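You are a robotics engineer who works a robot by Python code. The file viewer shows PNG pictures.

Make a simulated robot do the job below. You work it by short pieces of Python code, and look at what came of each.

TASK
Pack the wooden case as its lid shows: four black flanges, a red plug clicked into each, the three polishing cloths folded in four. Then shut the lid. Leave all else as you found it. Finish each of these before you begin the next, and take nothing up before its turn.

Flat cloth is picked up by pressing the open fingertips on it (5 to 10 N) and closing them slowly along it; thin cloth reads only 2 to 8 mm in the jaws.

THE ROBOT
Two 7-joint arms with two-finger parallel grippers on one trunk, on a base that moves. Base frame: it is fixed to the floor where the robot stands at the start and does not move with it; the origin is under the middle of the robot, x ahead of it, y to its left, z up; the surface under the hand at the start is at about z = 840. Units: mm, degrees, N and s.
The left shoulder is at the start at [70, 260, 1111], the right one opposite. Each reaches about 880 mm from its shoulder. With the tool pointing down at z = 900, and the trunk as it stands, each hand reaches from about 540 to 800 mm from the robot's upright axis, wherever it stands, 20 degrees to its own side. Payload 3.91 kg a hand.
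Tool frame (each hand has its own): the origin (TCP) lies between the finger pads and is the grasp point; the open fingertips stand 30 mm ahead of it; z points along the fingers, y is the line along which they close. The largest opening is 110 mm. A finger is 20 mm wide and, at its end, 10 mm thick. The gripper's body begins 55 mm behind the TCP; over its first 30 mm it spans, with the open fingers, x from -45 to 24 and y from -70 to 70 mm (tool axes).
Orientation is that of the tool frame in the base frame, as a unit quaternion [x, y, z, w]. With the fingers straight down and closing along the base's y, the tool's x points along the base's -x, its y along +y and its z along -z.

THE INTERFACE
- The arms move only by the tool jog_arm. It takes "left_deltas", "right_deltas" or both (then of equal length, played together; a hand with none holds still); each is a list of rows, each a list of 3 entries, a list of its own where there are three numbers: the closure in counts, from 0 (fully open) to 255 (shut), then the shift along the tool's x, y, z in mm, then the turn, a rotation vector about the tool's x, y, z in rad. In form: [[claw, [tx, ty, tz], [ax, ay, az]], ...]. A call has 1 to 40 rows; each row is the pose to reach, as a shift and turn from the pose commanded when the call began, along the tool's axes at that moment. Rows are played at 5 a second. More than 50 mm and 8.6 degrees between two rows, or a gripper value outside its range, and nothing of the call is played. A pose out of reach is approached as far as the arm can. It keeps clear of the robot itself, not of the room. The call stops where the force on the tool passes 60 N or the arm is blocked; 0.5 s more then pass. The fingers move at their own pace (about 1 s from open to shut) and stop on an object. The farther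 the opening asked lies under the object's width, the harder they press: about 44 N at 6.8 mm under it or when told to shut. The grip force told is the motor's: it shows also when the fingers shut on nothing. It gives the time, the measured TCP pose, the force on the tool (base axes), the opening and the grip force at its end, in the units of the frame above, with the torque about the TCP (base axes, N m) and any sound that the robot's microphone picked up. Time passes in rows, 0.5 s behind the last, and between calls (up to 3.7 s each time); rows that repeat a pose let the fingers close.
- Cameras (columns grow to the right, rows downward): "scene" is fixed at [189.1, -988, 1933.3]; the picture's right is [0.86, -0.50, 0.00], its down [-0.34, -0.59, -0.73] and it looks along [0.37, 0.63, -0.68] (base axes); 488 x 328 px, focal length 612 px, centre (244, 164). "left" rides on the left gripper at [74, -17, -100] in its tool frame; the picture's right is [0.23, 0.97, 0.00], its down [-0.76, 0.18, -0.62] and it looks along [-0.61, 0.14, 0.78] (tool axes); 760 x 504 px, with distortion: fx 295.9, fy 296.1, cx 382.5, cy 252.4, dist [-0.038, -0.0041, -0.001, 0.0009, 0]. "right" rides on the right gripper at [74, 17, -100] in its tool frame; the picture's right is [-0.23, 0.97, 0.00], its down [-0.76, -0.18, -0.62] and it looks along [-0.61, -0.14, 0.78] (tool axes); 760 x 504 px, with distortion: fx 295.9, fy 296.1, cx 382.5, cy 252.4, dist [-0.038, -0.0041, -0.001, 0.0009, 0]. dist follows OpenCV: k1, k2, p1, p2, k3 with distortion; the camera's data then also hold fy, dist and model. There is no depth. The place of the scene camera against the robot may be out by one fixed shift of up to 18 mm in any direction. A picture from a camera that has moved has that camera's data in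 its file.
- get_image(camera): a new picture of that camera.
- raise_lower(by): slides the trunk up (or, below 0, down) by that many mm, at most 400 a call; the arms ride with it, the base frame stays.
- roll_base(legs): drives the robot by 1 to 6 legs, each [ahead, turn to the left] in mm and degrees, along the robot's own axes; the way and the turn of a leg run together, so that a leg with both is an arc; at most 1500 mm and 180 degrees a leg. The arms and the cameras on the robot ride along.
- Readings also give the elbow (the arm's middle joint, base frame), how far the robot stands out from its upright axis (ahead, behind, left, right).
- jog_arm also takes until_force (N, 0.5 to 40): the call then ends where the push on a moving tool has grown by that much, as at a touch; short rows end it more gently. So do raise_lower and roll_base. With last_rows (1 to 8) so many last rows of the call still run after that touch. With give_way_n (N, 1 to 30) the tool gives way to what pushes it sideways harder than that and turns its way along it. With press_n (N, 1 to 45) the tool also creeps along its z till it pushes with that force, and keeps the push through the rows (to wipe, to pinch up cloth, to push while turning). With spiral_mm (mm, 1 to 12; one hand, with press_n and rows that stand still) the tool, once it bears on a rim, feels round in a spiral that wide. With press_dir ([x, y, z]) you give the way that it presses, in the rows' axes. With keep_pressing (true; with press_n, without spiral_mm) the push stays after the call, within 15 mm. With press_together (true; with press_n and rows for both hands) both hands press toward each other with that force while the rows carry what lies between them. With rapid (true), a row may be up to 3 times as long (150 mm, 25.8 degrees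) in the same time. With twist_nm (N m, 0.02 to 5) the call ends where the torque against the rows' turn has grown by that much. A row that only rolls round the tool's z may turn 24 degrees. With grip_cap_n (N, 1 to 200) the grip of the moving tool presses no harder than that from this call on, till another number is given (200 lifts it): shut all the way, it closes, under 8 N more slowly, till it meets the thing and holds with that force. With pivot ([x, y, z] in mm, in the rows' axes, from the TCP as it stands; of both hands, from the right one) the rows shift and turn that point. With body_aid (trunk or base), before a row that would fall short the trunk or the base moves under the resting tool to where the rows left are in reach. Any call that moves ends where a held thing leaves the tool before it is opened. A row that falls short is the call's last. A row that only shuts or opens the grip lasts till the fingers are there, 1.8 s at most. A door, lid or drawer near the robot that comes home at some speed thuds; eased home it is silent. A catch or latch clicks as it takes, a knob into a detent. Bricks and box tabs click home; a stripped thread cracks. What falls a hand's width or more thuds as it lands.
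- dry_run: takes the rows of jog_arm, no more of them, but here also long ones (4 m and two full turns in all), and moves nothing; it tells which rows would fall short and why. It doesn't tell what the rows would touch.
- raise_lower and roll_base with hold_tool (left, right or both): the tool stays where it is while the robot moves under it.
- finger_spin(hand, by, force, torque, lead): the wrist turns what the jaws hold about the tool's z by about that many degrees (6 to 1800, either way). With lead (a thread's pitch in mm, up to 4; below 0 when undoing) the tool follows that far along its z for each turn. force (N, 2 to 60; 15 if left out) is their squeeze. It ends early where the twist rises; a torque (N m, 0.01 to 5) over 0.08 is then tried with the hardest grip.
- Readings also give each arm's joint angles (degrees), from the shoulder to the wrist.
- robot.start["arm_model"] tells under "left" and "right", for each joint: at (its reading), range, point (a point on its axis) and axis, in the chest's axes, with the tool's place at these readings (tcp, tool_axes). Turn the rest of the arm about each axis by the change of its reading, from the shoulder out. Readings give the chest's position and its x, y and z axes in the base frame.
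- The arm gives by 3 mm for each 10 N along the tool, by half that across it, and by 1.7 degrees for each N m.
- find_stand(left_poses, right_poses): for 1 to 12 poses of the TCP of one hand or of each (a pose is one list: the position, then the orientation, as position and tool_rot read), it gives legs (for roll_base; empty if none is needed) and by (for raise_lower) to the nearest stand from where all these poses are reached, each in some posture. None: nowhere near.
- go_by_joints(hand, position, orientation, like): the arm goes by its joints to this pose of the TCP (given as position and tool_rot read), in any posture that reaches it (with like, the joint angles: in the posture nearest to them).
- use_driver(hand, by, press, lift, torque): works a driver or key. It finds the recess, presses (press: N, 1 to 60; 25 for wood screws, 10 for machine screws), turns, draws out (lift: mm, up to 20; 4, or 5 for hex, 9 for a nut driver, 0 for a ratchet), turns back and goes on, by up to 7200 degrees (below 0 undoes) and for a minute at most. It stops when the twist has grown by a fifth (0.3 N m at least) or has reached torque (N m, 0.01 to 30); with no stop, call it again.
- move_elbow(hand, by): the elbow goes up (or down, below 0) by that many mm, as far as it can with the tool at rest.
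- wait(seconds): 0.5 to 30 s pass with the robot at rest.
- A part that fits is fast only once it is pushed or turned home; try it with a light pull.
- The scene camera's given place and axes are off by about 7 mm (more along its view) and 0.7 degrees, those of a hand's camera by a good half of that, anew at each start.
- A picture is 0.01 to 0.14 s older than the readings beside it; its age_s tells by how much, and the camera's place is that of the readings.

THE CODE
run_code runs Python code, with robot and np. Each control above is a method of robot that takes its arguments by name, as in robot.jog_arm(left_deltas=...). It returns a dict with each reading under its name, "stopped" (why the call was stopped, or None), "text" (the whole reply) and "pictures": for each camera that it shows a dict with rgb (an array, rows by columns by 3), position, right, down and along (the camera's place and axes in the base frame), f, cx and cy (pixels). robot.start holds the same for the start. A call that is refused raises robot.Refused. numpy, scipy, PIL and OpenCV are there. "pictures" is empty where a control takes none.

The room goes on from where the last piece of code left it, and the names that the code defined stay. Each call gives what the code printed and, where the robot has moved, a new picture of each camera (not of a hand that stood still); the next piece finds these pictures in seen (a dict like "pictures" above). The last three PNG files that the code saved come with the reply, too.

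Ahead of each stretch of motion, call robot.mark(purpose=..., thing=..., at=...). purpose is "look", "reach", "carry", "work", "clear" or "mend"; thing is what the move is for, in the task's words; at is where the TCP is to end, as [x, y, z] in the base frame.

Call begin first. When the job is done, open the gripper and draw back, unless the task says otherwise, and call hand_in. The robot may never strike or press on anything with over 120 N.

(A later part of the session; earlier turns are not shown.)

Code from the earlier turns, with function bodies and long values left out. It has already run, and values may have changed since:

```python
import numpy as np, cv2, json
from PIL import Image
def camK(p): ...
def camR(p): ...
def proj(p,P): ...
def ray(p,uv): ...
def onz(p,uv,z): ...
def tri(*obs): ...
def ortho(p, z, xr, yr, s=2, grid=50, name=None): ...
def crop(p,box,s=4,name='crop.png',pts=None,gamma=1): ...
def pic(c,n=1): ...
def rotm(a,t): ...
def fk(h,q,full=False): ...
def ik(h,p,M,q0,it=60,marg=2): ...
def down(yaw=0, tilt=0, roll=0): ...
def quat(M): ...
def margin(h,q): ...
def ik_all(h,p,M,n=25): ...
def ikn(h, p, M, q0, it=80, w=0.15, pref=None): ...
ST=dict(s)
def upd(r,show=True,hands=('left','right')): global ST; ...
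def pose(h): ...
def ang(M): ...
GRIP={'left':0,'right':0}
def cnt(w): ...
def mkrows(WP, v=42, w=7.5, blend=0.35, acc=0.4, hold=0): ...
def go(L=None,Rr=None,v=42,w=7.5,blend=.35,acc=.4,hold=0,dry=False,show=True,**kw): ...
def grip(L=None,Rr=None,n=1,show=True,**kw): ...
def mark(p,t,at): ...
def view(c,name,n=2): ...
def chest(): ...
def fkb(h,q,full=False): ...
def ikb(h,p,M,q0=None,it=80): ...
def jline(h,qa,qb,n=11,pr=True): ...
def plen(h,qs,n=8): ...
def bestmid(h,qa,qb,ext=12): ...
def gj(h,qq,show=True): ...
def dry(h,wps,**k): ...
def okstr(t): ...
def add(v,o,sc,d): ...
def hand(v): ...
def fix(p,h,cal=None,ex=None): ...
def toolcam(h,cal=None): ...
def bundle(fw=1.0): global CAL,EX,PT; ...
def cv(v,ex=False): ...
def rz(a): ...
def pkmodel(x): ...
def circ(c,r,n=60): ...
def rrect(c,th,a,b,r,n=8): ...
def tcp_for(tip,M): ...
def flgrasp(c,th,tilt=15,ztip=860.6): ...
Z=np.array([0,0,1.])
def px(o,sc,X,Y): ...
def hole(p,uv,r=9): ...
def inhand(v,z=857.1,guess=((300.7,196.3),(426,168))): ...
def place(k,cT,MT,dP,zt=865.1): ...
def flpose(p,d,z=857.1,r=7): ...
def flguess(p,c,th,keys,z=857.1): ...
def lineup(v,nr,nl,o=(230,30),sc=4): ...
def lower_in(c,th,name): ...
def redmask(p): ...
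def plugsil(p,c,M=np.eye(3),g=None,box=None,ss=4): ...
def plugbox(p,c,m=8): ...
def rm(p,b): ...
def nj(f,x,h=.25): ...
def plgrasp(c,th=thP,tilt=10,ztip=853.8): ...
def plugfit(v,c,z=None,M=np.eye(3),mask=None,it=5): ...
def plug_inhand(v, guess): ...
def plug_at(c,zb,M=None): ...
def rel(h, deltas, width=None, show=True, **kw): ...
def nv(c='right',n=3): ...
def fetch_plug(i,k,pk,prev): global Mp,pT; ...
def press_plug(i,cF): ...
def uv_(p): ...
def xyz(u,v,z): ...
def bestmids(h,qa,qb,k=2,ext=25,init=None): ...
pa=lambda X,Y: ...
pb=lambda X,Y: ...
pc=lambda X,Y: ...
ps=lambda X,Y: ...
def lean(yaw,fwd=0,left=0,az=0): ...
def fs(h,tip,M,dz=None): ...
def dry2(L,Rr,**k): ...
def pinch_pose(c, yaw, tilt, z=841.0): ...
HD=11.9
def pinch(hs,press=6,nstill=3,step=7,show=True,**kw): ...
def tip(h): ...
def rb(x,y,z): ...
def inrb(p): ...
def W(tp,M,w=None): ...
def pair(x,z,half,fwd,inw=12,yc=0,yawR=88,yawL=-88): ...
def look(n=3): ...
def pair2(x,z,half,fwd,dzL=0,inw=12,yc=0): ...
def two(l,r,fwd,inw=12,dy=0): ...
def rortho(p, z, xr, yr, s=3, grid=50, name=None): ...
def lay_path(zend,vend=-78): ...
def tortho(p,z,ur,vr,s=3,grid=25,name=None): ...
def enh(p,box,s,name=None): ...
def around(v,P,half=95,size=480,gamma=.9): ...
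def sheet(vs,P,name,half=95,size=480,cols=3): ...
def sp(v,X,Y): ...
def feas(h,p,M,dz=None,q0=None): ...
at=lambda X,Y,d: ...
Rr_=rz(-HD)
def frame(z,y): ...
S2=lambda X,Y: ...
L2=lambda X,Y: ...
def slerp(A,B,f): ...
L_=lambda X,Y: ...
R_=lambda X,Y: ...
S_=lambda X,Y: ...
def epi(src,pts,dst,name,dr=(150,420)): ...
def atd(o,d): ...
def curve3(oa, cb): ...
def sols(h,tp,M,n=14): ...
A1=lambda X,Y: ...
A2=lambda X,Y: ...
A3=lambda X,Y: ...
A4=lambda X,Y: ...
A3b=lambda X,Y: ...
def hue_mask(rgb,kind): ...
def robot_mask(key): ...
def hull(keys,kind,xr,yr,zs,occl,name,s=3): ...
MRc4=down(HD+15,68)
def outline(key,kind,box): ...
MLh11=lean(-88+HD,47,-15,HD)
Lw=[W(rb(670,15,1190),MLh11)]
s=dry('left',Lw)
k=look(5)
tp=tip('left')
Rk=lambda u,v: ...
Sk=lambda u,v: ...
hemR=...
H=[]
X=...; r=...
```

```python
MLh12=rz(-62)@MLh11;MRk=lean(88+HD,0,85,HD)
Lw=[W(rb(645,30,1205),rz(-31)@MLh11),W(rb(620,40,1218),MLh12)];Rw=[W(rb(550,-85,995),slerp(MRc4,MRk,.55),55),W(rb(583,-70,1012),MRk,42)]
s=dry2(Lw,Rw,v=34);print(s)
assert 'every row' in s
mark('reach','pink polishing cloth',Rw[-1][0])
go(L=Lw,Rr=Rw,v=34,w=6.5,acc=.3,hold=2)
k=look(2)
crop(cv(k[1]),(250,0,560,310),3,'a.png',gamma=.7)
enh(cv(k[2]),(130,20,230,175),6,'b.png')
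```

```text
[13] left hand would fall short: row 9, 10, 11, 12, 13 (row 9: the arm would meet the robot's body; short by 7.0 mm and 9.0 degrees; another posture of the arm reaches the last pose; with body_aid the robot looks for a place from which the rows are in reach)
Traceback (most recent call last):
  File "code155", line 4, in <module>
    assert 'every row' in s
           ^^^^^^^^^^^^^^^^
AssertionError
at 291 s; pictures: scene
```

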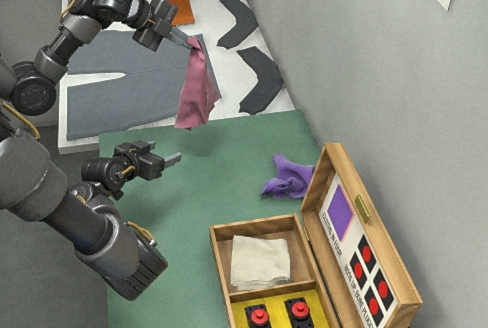

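```python
for q in sols('left',rb(620,40,1218),MLh12): print(q.round().astype(int).tolist(),margin('left',q).min().round(),inrb(fkb('left',q,True)[2][3]).round())
print(inrb(ST['left_elbow']))
for a,P_ in ((-62,[620,70,1218]),(-62,[590,80,1200]),(-50,[600,60,1210]),(-45,[600,50,1210]),(-55,[600,90,1200])):
    print(a,P_,dry('left',[W(rb(*P_),rz(a)@MLh11)])[:140])
```

```text
[91, 31, -91, 87, -44, 20, -1] 40.0 [ 412.  426. 1417.]
[ 324.48  167.75 1146.  ]
-62 [620, 70, 1218] [11] left hand would fall short: row 3, 7, 8, 9, 10, 11 (row 3: the arm would meet the robot's body; short by 3.0 mm and 3.0 degrees; anothe
-62 [590, 80, 1200] [11] left hand would fall short: row 7, 8, 9, 10, 11 (row 7: the arm would meet the robot's body; short by 14.0 mm and 9.0 degrees; another 
-50 [600, 60, 1210] [10] left hand would fall short: row 7, 8, 9, 10 (row 7: the arm would meet the robot's body; short by 10.0 mm and 6.0 degrees; another post
-45 [600, 50, 1210] [9] left hand would fall short: row 7, 8, 9 (row 7: the arm would meet the robot's body; short by 13.0 mm and 7.0 degrees; another posture o
-55 [600, 90, 1200] [10] left hand would fall short: row 6, 7, 8, 9, 10 (row 6: the arm would meet the robot's body; short by 4.0 mm and 2.0 degrees; another po
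at 291 s; pictures: scene
```

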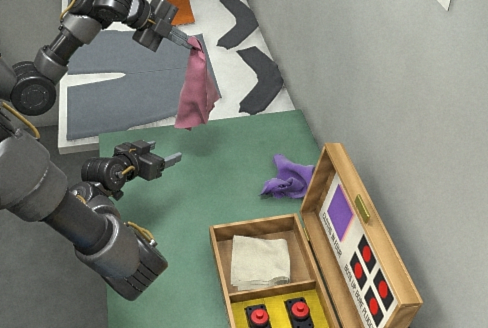

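```python
qa=np.array(ST['left_joint angles'])
for q0 in ([91,31,-91,87,-44,20,-1],[75,28,-70,87,-75,5,20],[85,30,-85,87,-20,15,-20],[70,25,-60,88,60,-15,-100]):
    qb,e=ikn('left',chest()[1].T@(tcp_for(rb(620,40,1218),MLh12)-chest()[0]),chest()[1].T@MLh12,np.array(q0,float),80,w=0);print(qb.round(),round(e,1))
    if e<1:
        for f in np.linspace(0,1,6):
            x,T=fkb('left',qa+f*(qb-qa));print('    ',inrb(x+30*T[:,2]).round(),(Rr_@T[:,2]).round(2),(Rr_@T[:,0]).round(2))
```

```text
[ 91.  31. -91.  87. -44.  20.  -1.] 0.0
     [ 670.   15. 1190.] [ 0.71 -0.26 -0.66] [ 0.17  0.96 -0.21]
     [ 683.  -61. 1272.] [ 0.76 -0.48 -0.44] [ 0.48  0.87 -0.14]
     [ 665. -109. 1296.] [ 0.64 -0.67 -0.37] [ 0.72  0.7  -0.03]
     [ 645. -109. 1274.] [ 0.46 -0.78 -0.43] [0.86 0.5  0.02]
     [ 632.  -55. 1239.] [ 0.28 -0.78 -0.56] [ 0.93  0.36 -0.04]
     [ 620.   40. 1218.] [ 0.1  -0.75 -0.66] [ 0.93  0.31 -0.2 ]
[ 79.  28. -67.  83. -64.  12. -11.] 0.0
     [ 670.   15. 1190.] [ 0.71 -0.26 -0.66] [ 0.17  0.96 -0.21]
     [ 687.  -38. 1247.] [ 0.74 -0.46 -0.49] [ 0.46  0.88 -0.13]
     [ 678.  -71. 1266.] [ 0.65 -0.63 -0.43] [ 0.69  0.73 -0.03]
     [ 660.  -70. 1254.] [ 0.48 -0.73 -0.48] [0.84 0.54 0.01]
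     [ 641.  -30. 1231.] [ 0.29 -0.76 -0.58] [ 0.92  0.39 -0.05]
     [ 620.   40. 1218.] [ 0.1  -0.75 -0.66] [ 0.93  0.31 -0.2 ]
[ 91.  31. -91.  87. -43.  20.  -1.] 0.0
     [ 670.   15. 1190.] [ 0.71 -0.26 -0.66] [ 0.17  0.96 -0.21]
     [ 683.  -61. 1273.] [ 0.76 -0.48 -0.44] [ 0.48  0.87 -0.14]
     [ 665. -110. 1296.] [ 0.64 -0.68 -0.36] [ 0.72  0.7  -0.03]
     [ 644. -110. 1275.] [ 0.46 -0.78 -0.43] [0.86 0.5  0.02]
     [ 632.  -56. 1239.] [ 0.28 -0.78 -0.56] [ 0.93  0.36 -0.04]
     [ 620.   40. 1218.] [ 0.1  -0.75 -0.66] [ 0.93  0.31 -0.2 ]
[ 83.  29. -75.  85. -57.  15.  -8.] 0.0
     [ 670.   15. 1190.] [ 0.71 -0.26 -0.66] [ 0.17  0.96 -0.21]
     [ 686.  -45. 1255.] [ 0.75 -0.47 -0.47] [ 0.46  0.88 -0.13]
     [ 675.  -83. 1276.] [ 0.65 -0.65 -0.41] [ 0.7   0.72 -0.03]
     [ 656.  -82. 1261.] [ 0.47 -0.75 -0.47] [0.85 0.53 0.01]
     [ 638.  -38. 1235.] [ 0.28 -0.77 -0.57] [ 0.92  0.38 -0.05]
     [ 620.   40. 1218.] [ 0.1  -0.75 -0.66] [ 0.93  0.31 -0.2 ]
at 291 s; pictures: none, as the robot has not moved
```

```python
for a,P_ in ((-28,[590,50,1215]),(-28,[620,40,1215]),(-32,[600,80,1215]),(-22,[580,40,1215]),(-30,[610,20,1215])):
    s=dry('left',[W(rb(*P_),rz(a)@MLh11)])[:100]
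    r_=np.array(P_)+rz(a)@np.array([3,-40,-216.]);o=[]
    for az in (100,110):
        M_=rz(az-90)@lean(88+HD,0,84,HD);T_=rb(*r_)+M_@np.array([-6,0,18.]);q2,e2_=ikb('right',tcp_for(T_,M_),M_,np.array([55,15,-90,40,-5,60,55.]));o.append((q2.round().astype(int).tolist(),round(e2_)))
    print(a,P_,s,r_.round(),o)
```

```text
-28 [590, 50, 1215] [7] every row is in reach [574.  13. 999.] [([58, 11, -98, 41, -7, 66, 51], 0), ([58, 0, -106, 16, 0, 87, 57], 5)]
-28 [620, 40, 1215] [7] every row is in reach [604.   3. 999.] [([57, 1, -100, 16, 0, 81, 58], 0), ([59, 1, -105, 16, 0, 88, 58], 27)]
-32 [600, 80, 1215] [7] left hand would fall short: row 6, 7 (row 6: the arm would meet the robot's body; short by 10.0  [581.  44. 999.] [([58, 6, -99, 33, -4, 67, 54], 0), ([59, -2, -106, 17, 0, 84, 58], 15)]
-22 [580, 40, 1215] [6] every row is in reach [568.   2. 999.] [([58, 14, -97, 44, -9, 64, 49], 0), ([58, 2, -106, 19, 0, 87, 57], 0)]
-30 [610, 20, 1215] [7] every row is in reach [593. -16. 999.] [([58, 10, -100, 31, -3, 74, 54], 0), ([59, 3, -106, 18, 0, 88, 57], 17)]
at 291 s; pictures: scene
```

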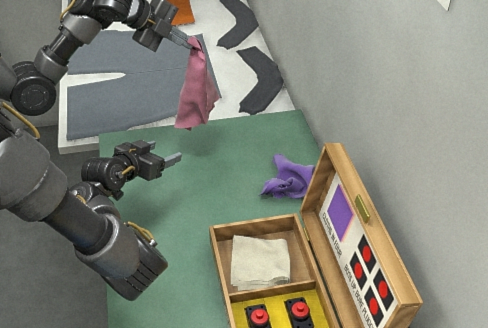

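```python
MLh12=rz(-28)@MLh11;MRk=rz(8)@lean(88+HD,0,84,HD)
Lw=[W(rb(630,32,1203),rz(-14)@MLh11),W(rb(588,50,1215),MLh12)];Rw=[W(rb(545,-85,995),slerp(MRc4,MRk,.55),55),W(rb(585,-62,1013),MRk,42)]
s=dry2(Lw,Rw,v=34);print(s)
assert 'every row' in s
mark('reach','pink polishing cloth',Rw[-1][0])
go(L=Lw,Rr=Rw,v=34,w=7.5,acc=.35,hold=2)
k=look(2)
crop(cv(k[1]),(250,0,560,310),3,'a.png',gamma=.7)
enh(cv(k[2]),(115,20,215,175),6,'b.png')
```

```text
[14] every row is in reach
t 297.3 stopped: None ["left joints allow a turn about the tool's z of: [0.0, -80.0]", "right joints allow a turn about the tool's z of: [160.0, -270.0]"] chest [65.3, 6.7, 1410.6]
  left [614.0, 189.8, 1234.6] ypr [-115.1, 11.5, 47.3] F [-0.1, 0.0, -0.2] T [-0.06, 0.01, 0.06] w 1.9 g 44.4 q [35, -14, -15, 115, 48, -115, -141]
  right [660.3, 39.2, 1016.7] ypr [91.1, 83.7, 18.8] F [0.4, 0.1, -1.6] T [0.2, 0.08, 0.05] w 43.5 g 0.1 q [59, 21, -100, 44, -1, 70, 56]
['L198', 'R199', 'S200']
at 301 s; pictures: scene, right, left, a.png, b.png
```

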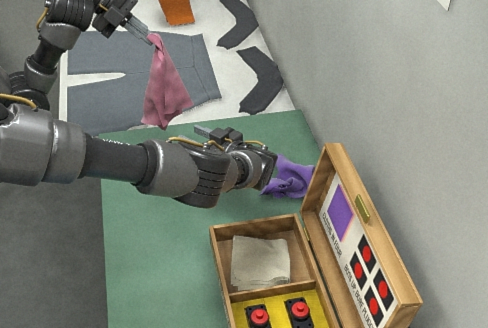

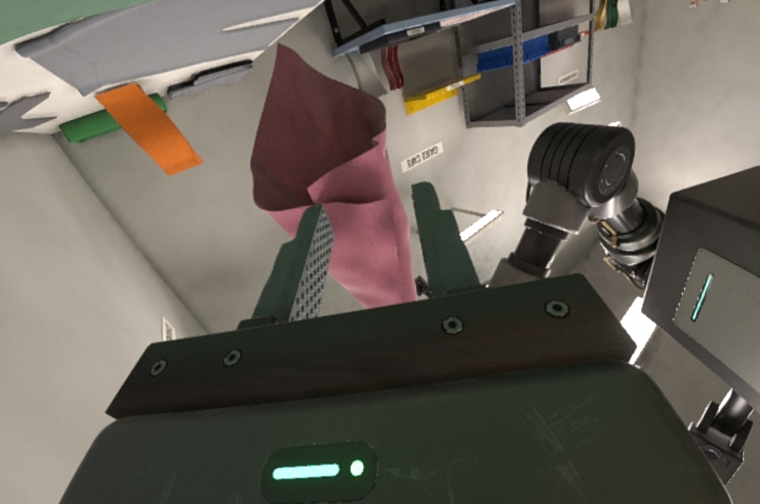

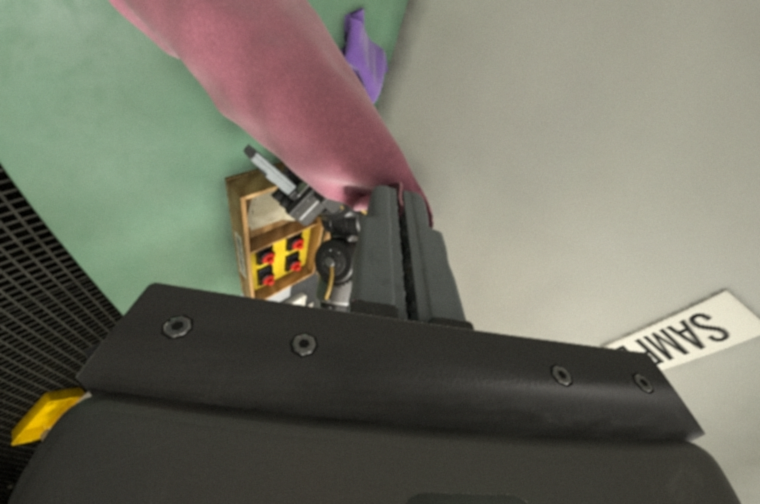

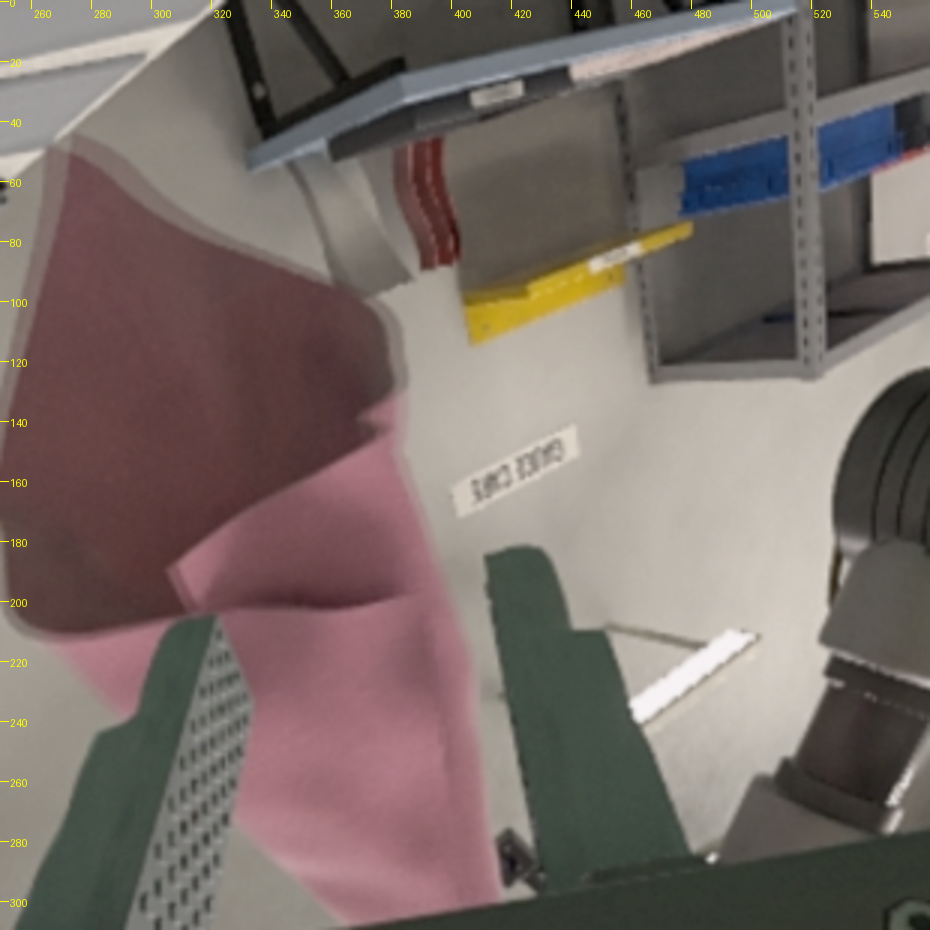

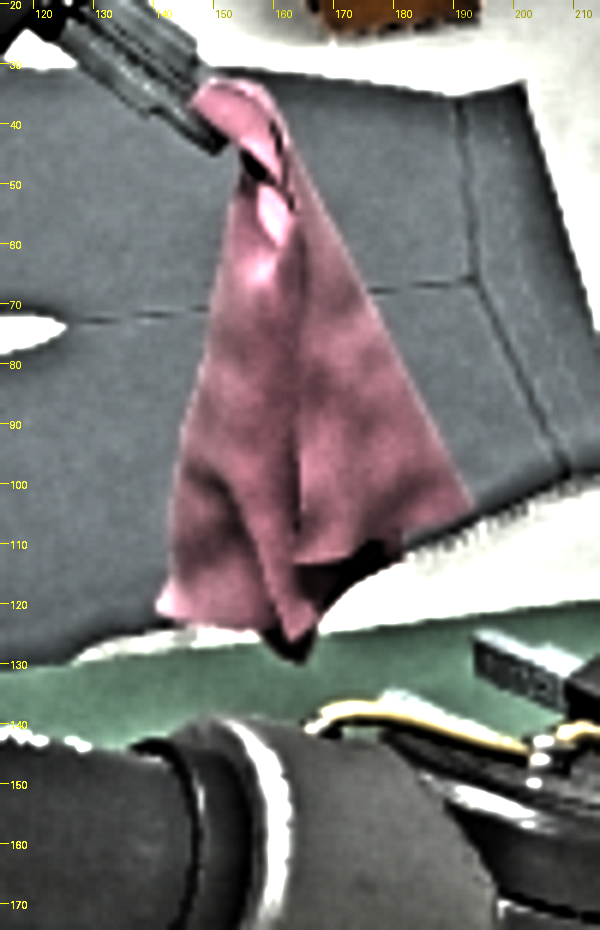

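```python
k=look(4);tp=tip('left');tr,Mr=tip('right'),pose('right')[1]
crop(cv(k[1]),(240,90,440,260),5,'a.png',gamma=.65);crop(cv(k[2]),(135,90,200,140),15,'b.png',gamma=.8)
off=np.array([193.3,125.2])-proj(cv(k[2]),tr+Mr@np.array([-10,-21.7,0]));print(off)
```

```text
['L201', 'R202', 'S203']
[1.28 1.37]
at 301 s; pictures: a.png, b.png
```

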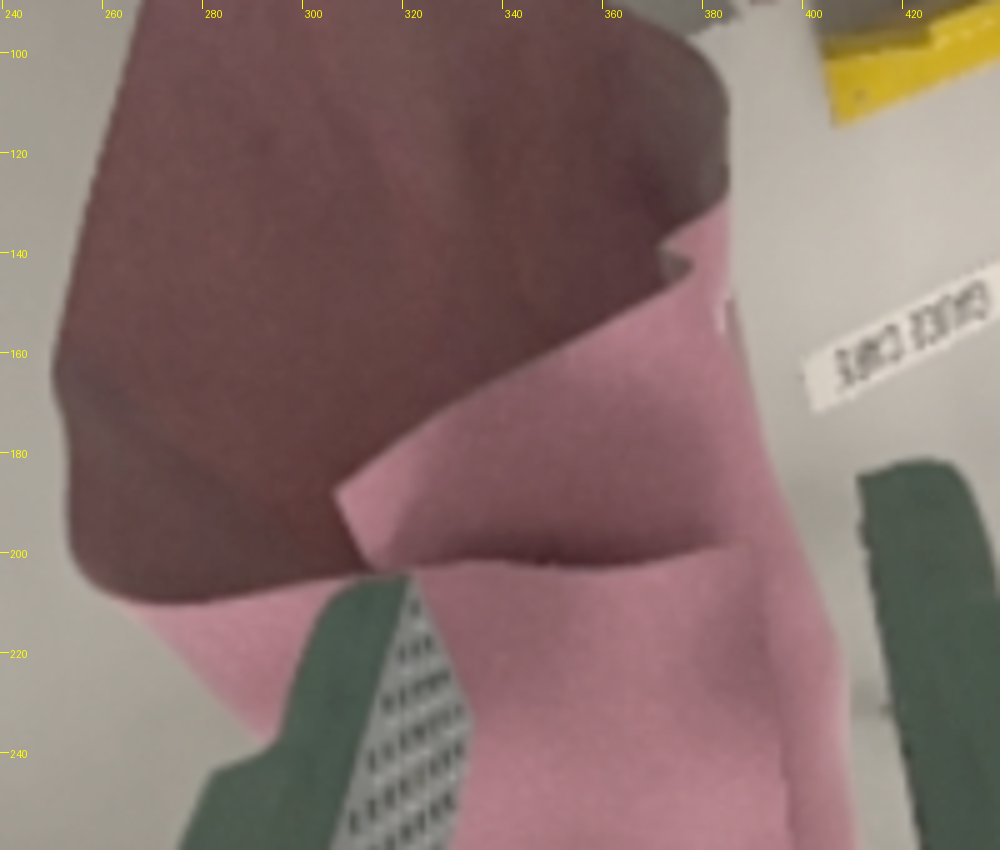

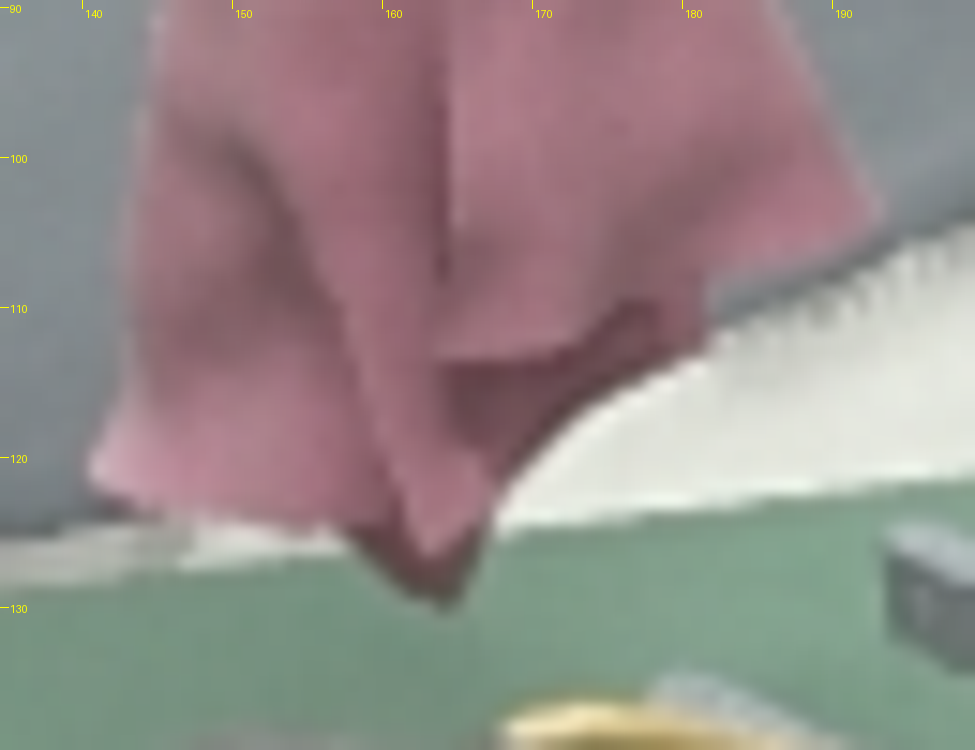

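```python
Rk=lambda u,v:(cv('R202'),np.array([u,v],float));Sk=lambda u,v:(cv('S203'),np.array([u,v],float)-off)
Q={}
for n_,o in dict(ridge=(Rk(378,143),Sk(163.5,126.3)),Z=(Rk(306,188),Sk(181.7,113)),X=(Rk(390,197),Sk(163.8,113.5)),far=(Rk(256,203),Sk(193.5,104)),B=(Rk(271,46),Sk(164.3,130.3)),kn=(Rk(371,139),Sk(163.5,126.3))).items():
    X,r=tri(*o);Q[n_]=X;print(n_,inrb(X).round(),r,(Mr.T@(X-tr)).round(),np.linalg.norm(X-tp).round())
for uv in [(167,123),(170,119.5),(174,116.3),(178,114.5)]:
    X,r=curve3(Sk(*uv),[Rk(378,143),Rk(350,160),Rk(328,172),Rk(306,188)]);print('ret',inrb(X).round(),round(r,1),(Mr.T@(X-tr)).round())
for uv in [(168,113.3),(172,112.5),(177,109.3),(186,106.5)]:
    X,r=curve3(Sk(*uv),[Rk(390,197),Rk(360,203),Rk(332,201),Rk(305,205),Rk(272,210),Rk(256,203)]);print('outer',inrb(X).round(),round(r,1),(Mr.T@(X-tr)).round())
```

```text
ridge [567.  13. 999.] [0.2, 0.2] [ 7.  7. 77.] 220.0
Z [ 624.   10. 1013.] [1.7, 1.7] [ -8. -49.  66.] 208.0
X [ 569.    9. 1039.] [0.2, 0.2] [-32.   6.  69.] 181.0
far [ 667.   18. 1015.] [0.7, 0.7] [-11. -92.  67.] 217.0
B [621.  90. 915.] [5.0, 5.0] [ 81. -60. 155.] 305.0
kn [570.  17. 995.] [0.9, 0.9] [10.  3. 81.] 223.0
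ret [ 578.   14. 1002.] 0.4 [ 3. -4. 76.]
ret [ 590.   17. 1006.] 0.4 [ -1. -17.  77.]
ret [ 603.   17. 1008.] 0.2 [ -4. -29.  76.]
ret [ 614.   14. 1010.] 0.4 [ -6. -39.  71.]
outer [ 579.    6. 1036.] 0.0 [-30.  -3.  65.]
outer [ 590.    4. 1035.] 0.4 [-28. -13.  62.]
outer [ 611.   12. 1030.] 0.4 [-24. -35.  67.]
outer [ 638.   11. 1025.] 0.2 [-20. -62.  63.]
at 301 s; pictures: none, as the robot has not moved
```

```python
MRk2=rz(-40)@lean(88+HD,0,80,HD)
zh=MRk2[:,2]*[1,1,0];zh/=np.linalg.norm(zh)
tg=Q['ridge']+21*zh+9*Z
Rw=[W(tg-48*zh+3*Z,MRk2,56),W(tg,MRk2,56)]
s=dry('right',Rw);print(s)
assert 'every row' in s
mark('reach','pink polishing cloth',Rw[-1][0])
go(Rr=Rw,v=[30,14],blend=.3)
k=look(2)
crop(cv(k[1]),(250,60,500,310),4,'a.png',gamma=.7)
enh(cv(k[2]),(125,80,205,150),10,'b.png')
```

```text
[11] every row is in reach
t 303.6 stopped: None ["right joints allow a turn about the tool's z of: [170.0, -250.0]"] chest [65.3, 6.5, 1410.8]
  right [613.9, 128.8, 1012.9] ypr [50.5, 79.8, 11.3] F [-0.3, -0.1, -2.4] T [0.27, -0.16, -0.04] w 55.6 g 0.0 q [41, 26, -88, 89, 19, -8, 50]
['L204', 'R205', 'S206']
at 304 s; pictures: scene, right, a.png, b.png
```

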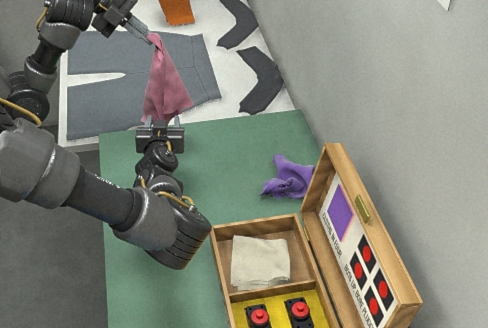

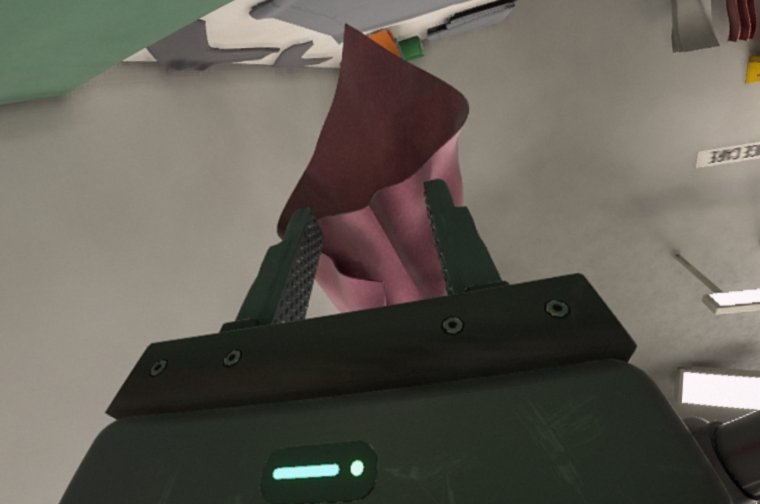

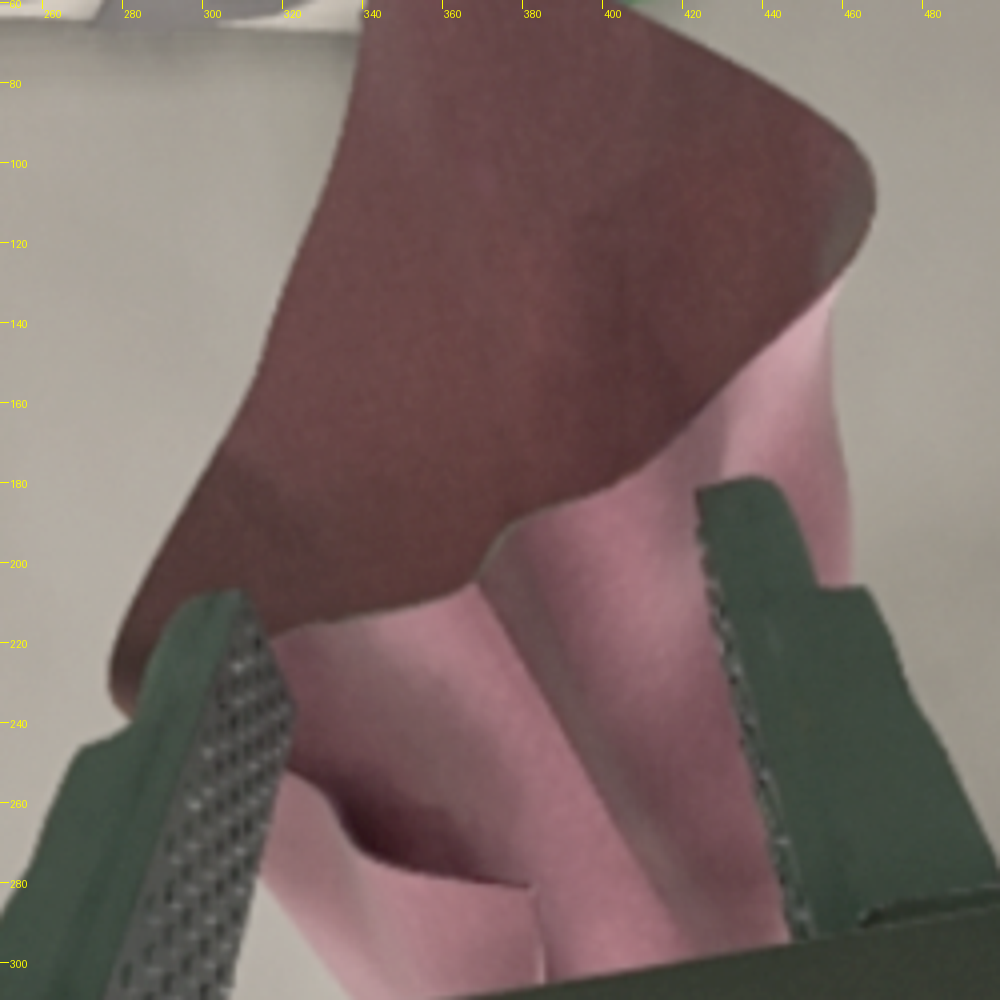

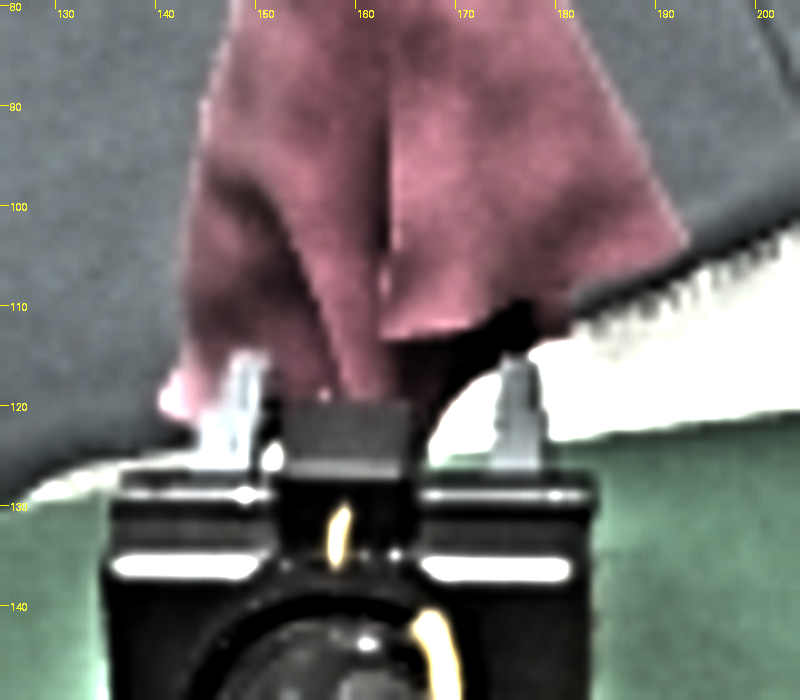

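```python
ws=[46,36,26,16,6,0,0]
upd(robot.jog_arm(right_deltas=[[int(round(cnt(w))),[0,0,min(3,i+1)],[0,0,0]] for i,w in enumerate(ws)]),True,('right',));GRIP['right']=255
k=look(2)
crop(cv(k[1]),(250,60,500,310),4,'a.png',gamma=.7)
enh(cv(k[2]),(125,80,205,150),10,'b.png')
```

```text
t 305.8 stopped: None ["right joints allow a turn about the tool's z of: [170.0, -250.0]"] chest [65.2, 6.6, 1410.8]
  right [614.4, 131.4, 1011.9] ypr [49.9, 79.9, 11.6] F [0.5, 0.5, -1.7] T [0.18, -0.11, 0.0] w 2.7 g 43.8 q [41, 25, -87, 88, 19, -8, 50]
['L207', 'R208', 'S209']
at 307 s; pictures: scene, right, a.png, b.png
```

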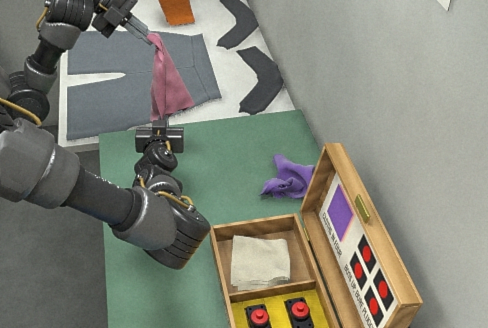

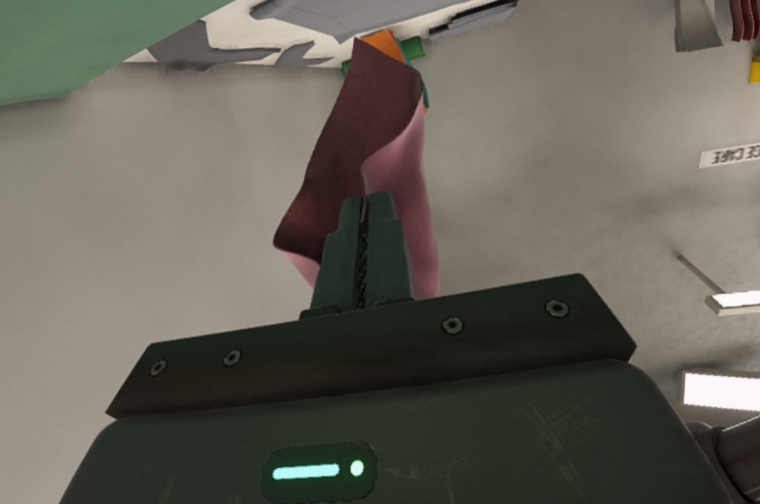

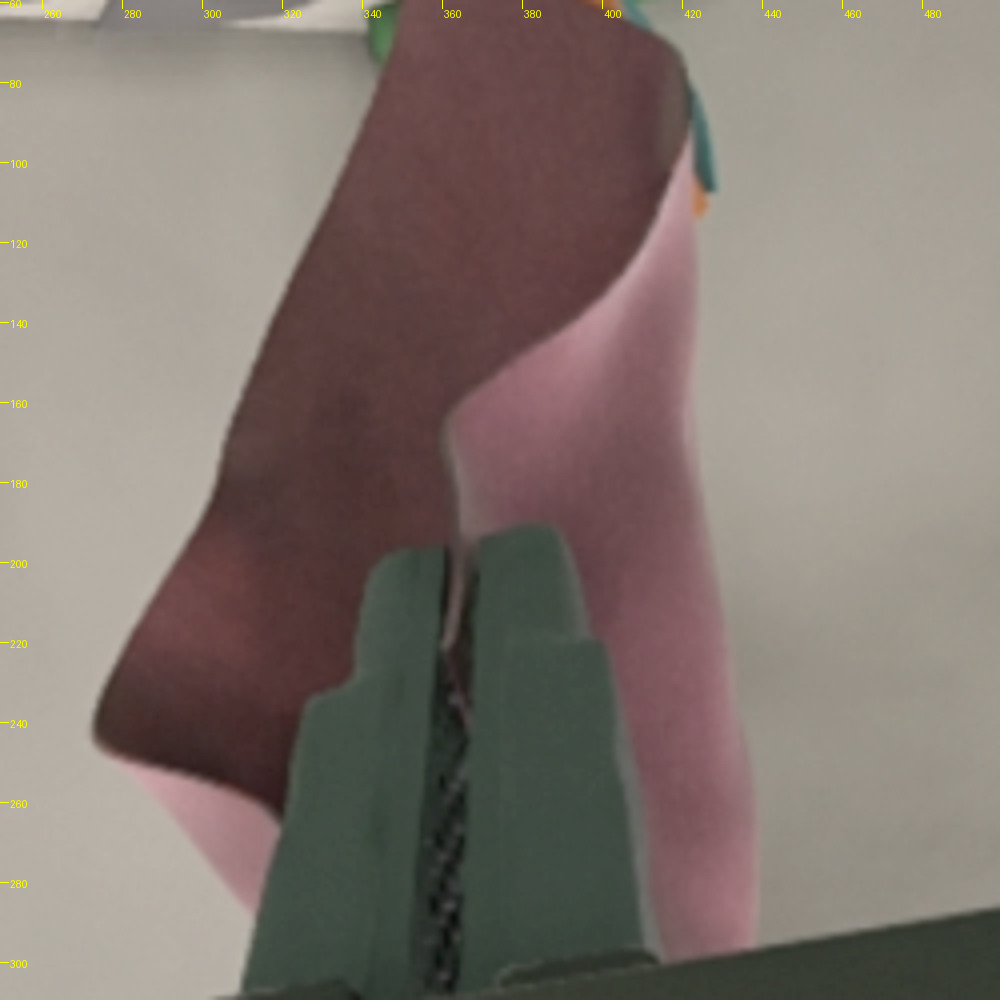

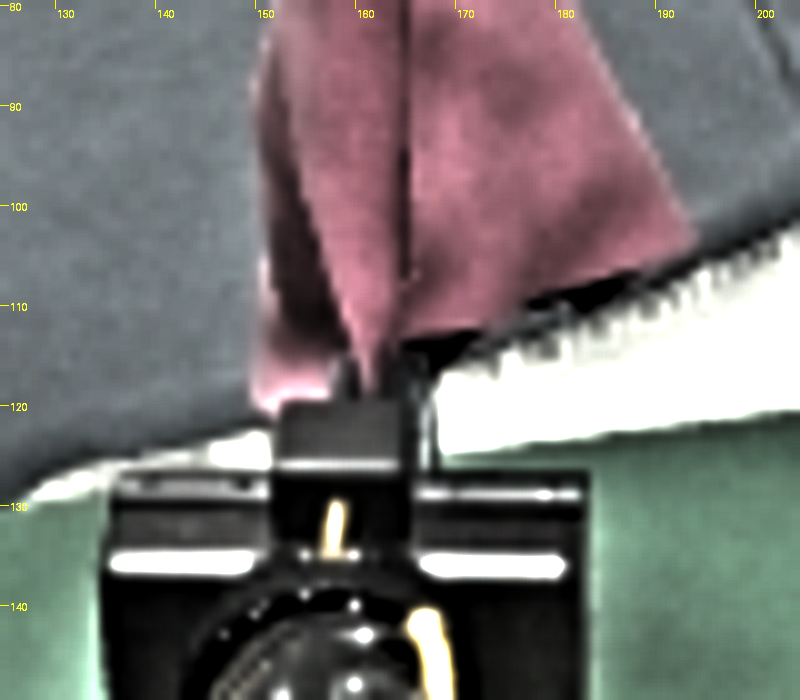

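```python
l,r=pair(590,1110,101,45)
Lw=[W(rb(590,78,1175),slerp(MLh12,l[1],.45)),l];Rw=[W(rb(580,-55,1035),slerp(MRk2,r[1],.5)),r]
s=dry2(Lw,Rw,v=30);print(s)
assert 'every row' in s
mark('carry','pink polishing cloth',r[0])
go(L=Lw,Rr=Rw,v=30,acc=.35,hold=2)
k=look(2)
sheet(k,rb(600,0,1000),'a.png',half=190,size=500)
crop(cv(k[2]),(130,60,260,200),7,'b.png')
```

```text
[13] every row is in reach
t 309.9 stopped: None ["left joints allow a turn about the tool's z of: [100.0, -290.0]", "right joints allow a turn about the tool's z of: [110.0, -260.0]"] chest [65.5, 6.7, 1410.8]
  left [600.7, 229.1, 1130.5] ypr [-85.5, 10.0, 45.4] F [-0.2, -0.4, 0.1] T [0.05, 0.02, 0.0] w 1.9 g 44.2 q [24, 4, -36, 117, 48, -91, -101]
  right [644.9, 20.2, 1131.3] ypr [109.0, 9.6, -45.6] F [-0.1, 0.5, -1.0] T [0.02, -0.06, -0.09] w 2.7 g 44.0 q [82, 27, -95, 116, -63, -53, 73]
['L210', 'R211', 'S212']
at 312 s; pictures: scene, right, left, a.png, b.png
```

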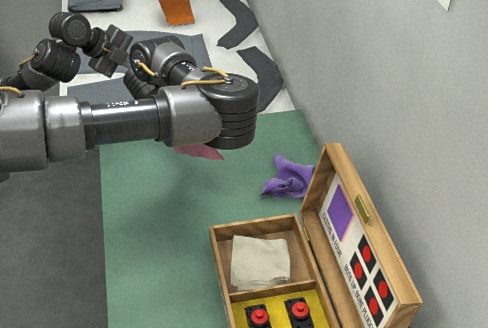

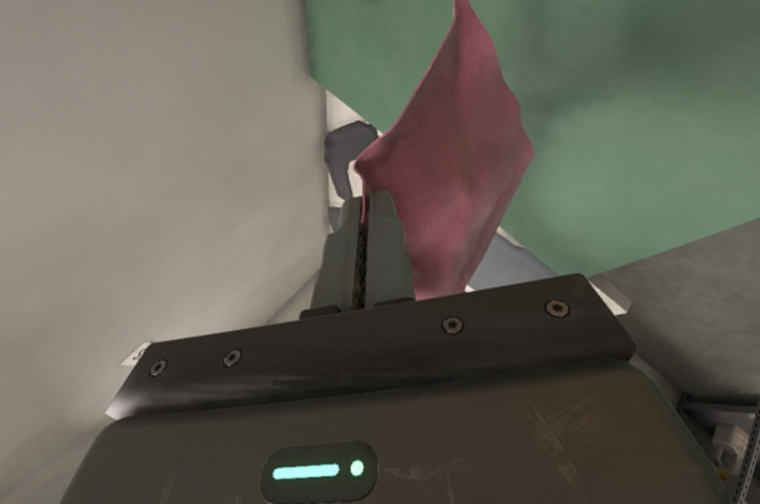

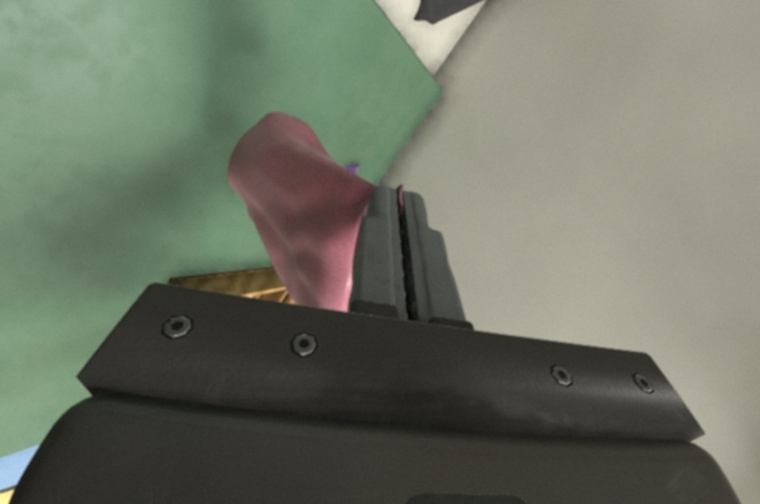

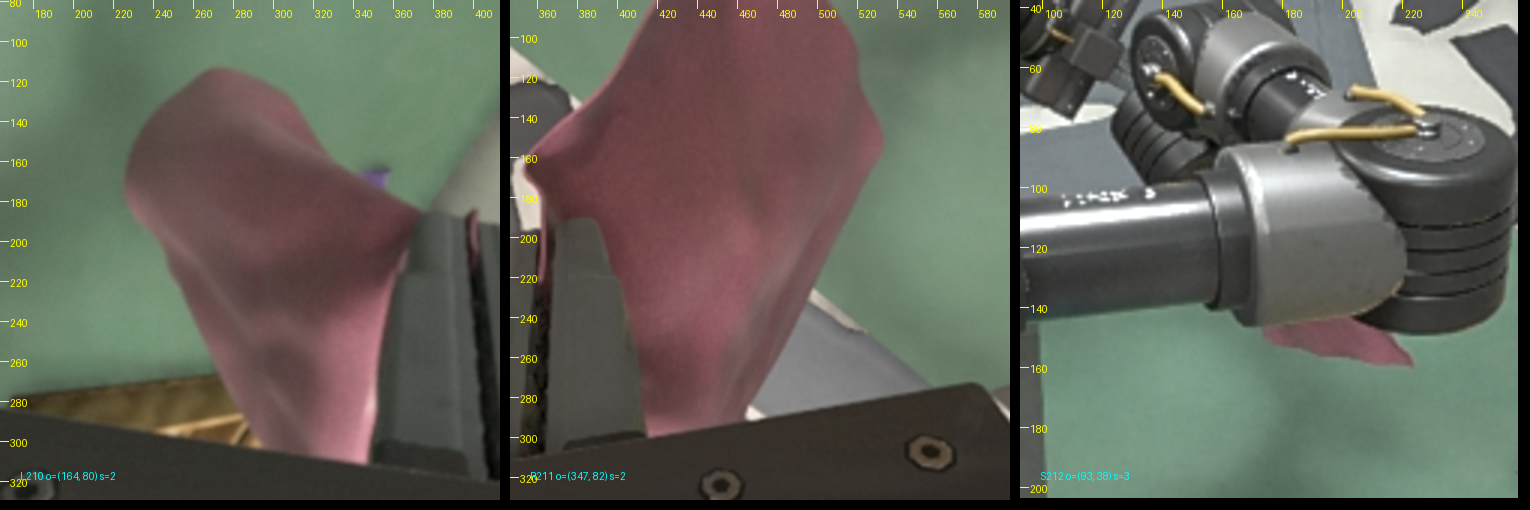

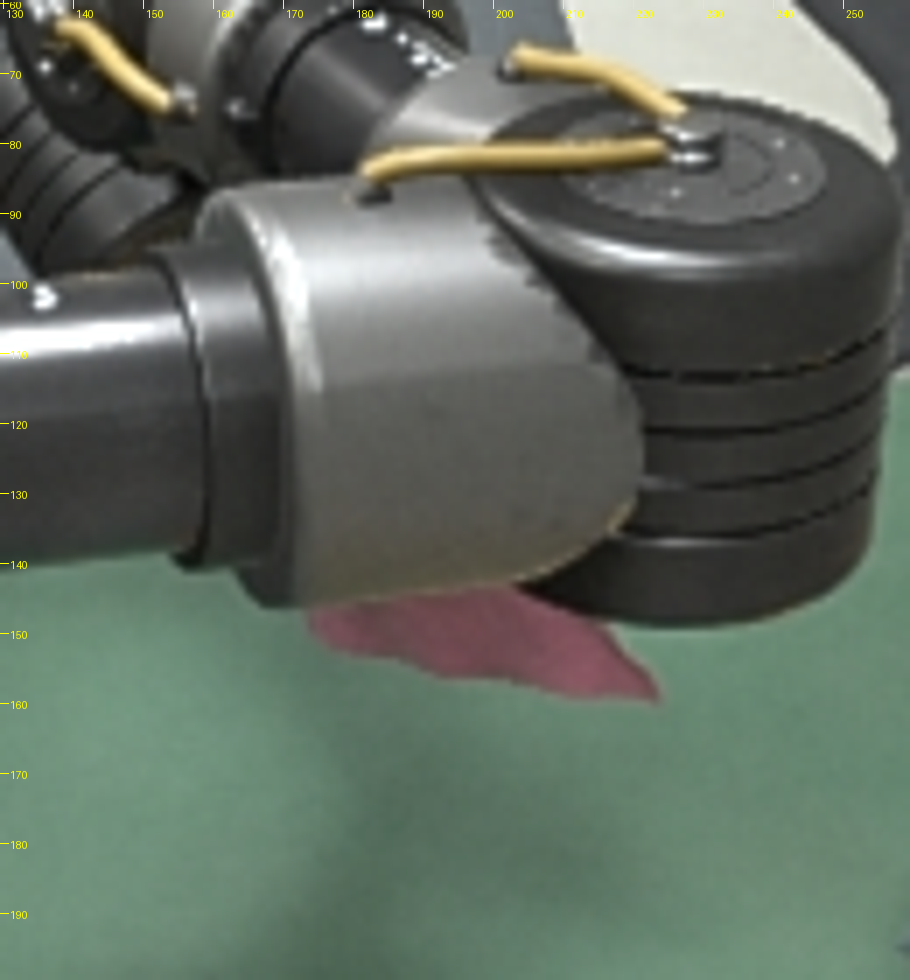

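```python
Lw=[W(rb(615,90,1130),lean(-10+HD,46,-14,HD)),W(rb(635,88,1135),lean(65+HD,46,-12,HD)),W(rb(640,100,1118),lean(145+HD,45,-6,HD))]
Rw=[W(rb(615,-92,1085),lean(88+HD,43,12,HD)),W(rb(635,-92,1085),lean(88+HD,43,12,HD)),W(rb(640,-104,1105),lean(88+HD,45,12,HD))]
print(dry2(Lw,Rw,v=30,w=8.3))
```

```text
[31] left hand would fall short: row 24 (row 24: joint 5, 7 at its end (1 is at the shoulder); short by 2.0 mm and 6.0 degrees; another posture of the arm reaches the last pose; with body_aid the robot looks for a place from which the rows are in reach)
at 312 s; pictures: scene
```

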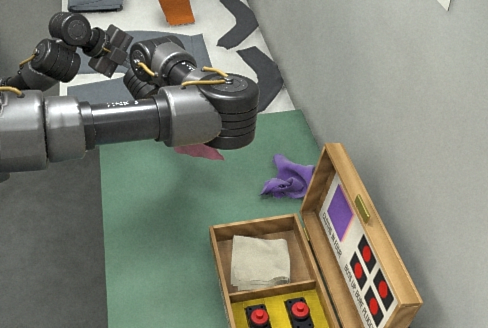

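```python
for fw,li,x in ((54,-8,640),(56,-4,650),(52,0,660)):
    Lw=[W(rb(615,90,1130),lean(-10+HD,fw,-12,HD)),W(rb(x-5,88,1130),lean(65+HD,fw,li,HD)),W(rb(x,100,1115),lean(140+HD,fw-5,-3,HD))]
    Rw=[W(rb(615,-92,1085),lean(88+HD,43,12,HD)),W(rb(x-5,-92,1085),lean(88+HD,43,12,HD)),W(rb(x,-104,1105),lean(88+HD,45,12,HD))]
    s=dry2(Lw,Rw,v=30,w=8.3);print(fw,li,x,s[:150])
    if 'every row' in s: break
```

```text
54 -8 640 [30] every row is in reach
at 312 s; pictures: scene
```

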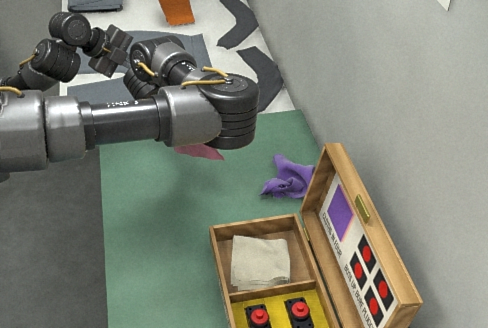

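```python
mark('mend','pink polishing cloth',Lw[-1][0])
go(L=Lw,Rr=Rw,v=30,w=8.3,hold=1)
k=look(2)
sheet(k,rb(640,0,1000),'a.png',half=190,size=500)
```

```text
t 318.6 stopped: None ["left hand out of reach, approached as far as the arm can: row 26 (row 26: the arm would meet the robot's body; short by 1.0 mm and 7.0 degrees)", "left joints allow a turn about the tool's z of: [360.0, 0.0]", "right joints allow a turn about the tool's z of: [300.0, -250.0]"] chest [65.4, 6.0, 1410.5]
  left [646.1, 228.6, 1139.5] ypr [112.2, -18.9, -49.3] F [-0.3, -0.3, -0.1] T [0.03, 0.0, -0.02] w 1.9 g 43.6 q [29, -12, -32, 104, 84, -72, 54]
  right [691.9, 29.8, 1119.6] ypr [109.2, 10.0, -44.6] F [-0.2, 0.7, -1.3] T [0.02, -0.09, -0.11] w 2.7 g 44.7 q [81, 28, -95, 105, -51, -47, 57]
['L213', 'R214', 'S215']
at 319 s; pictures: scene, right, left, a.png
```

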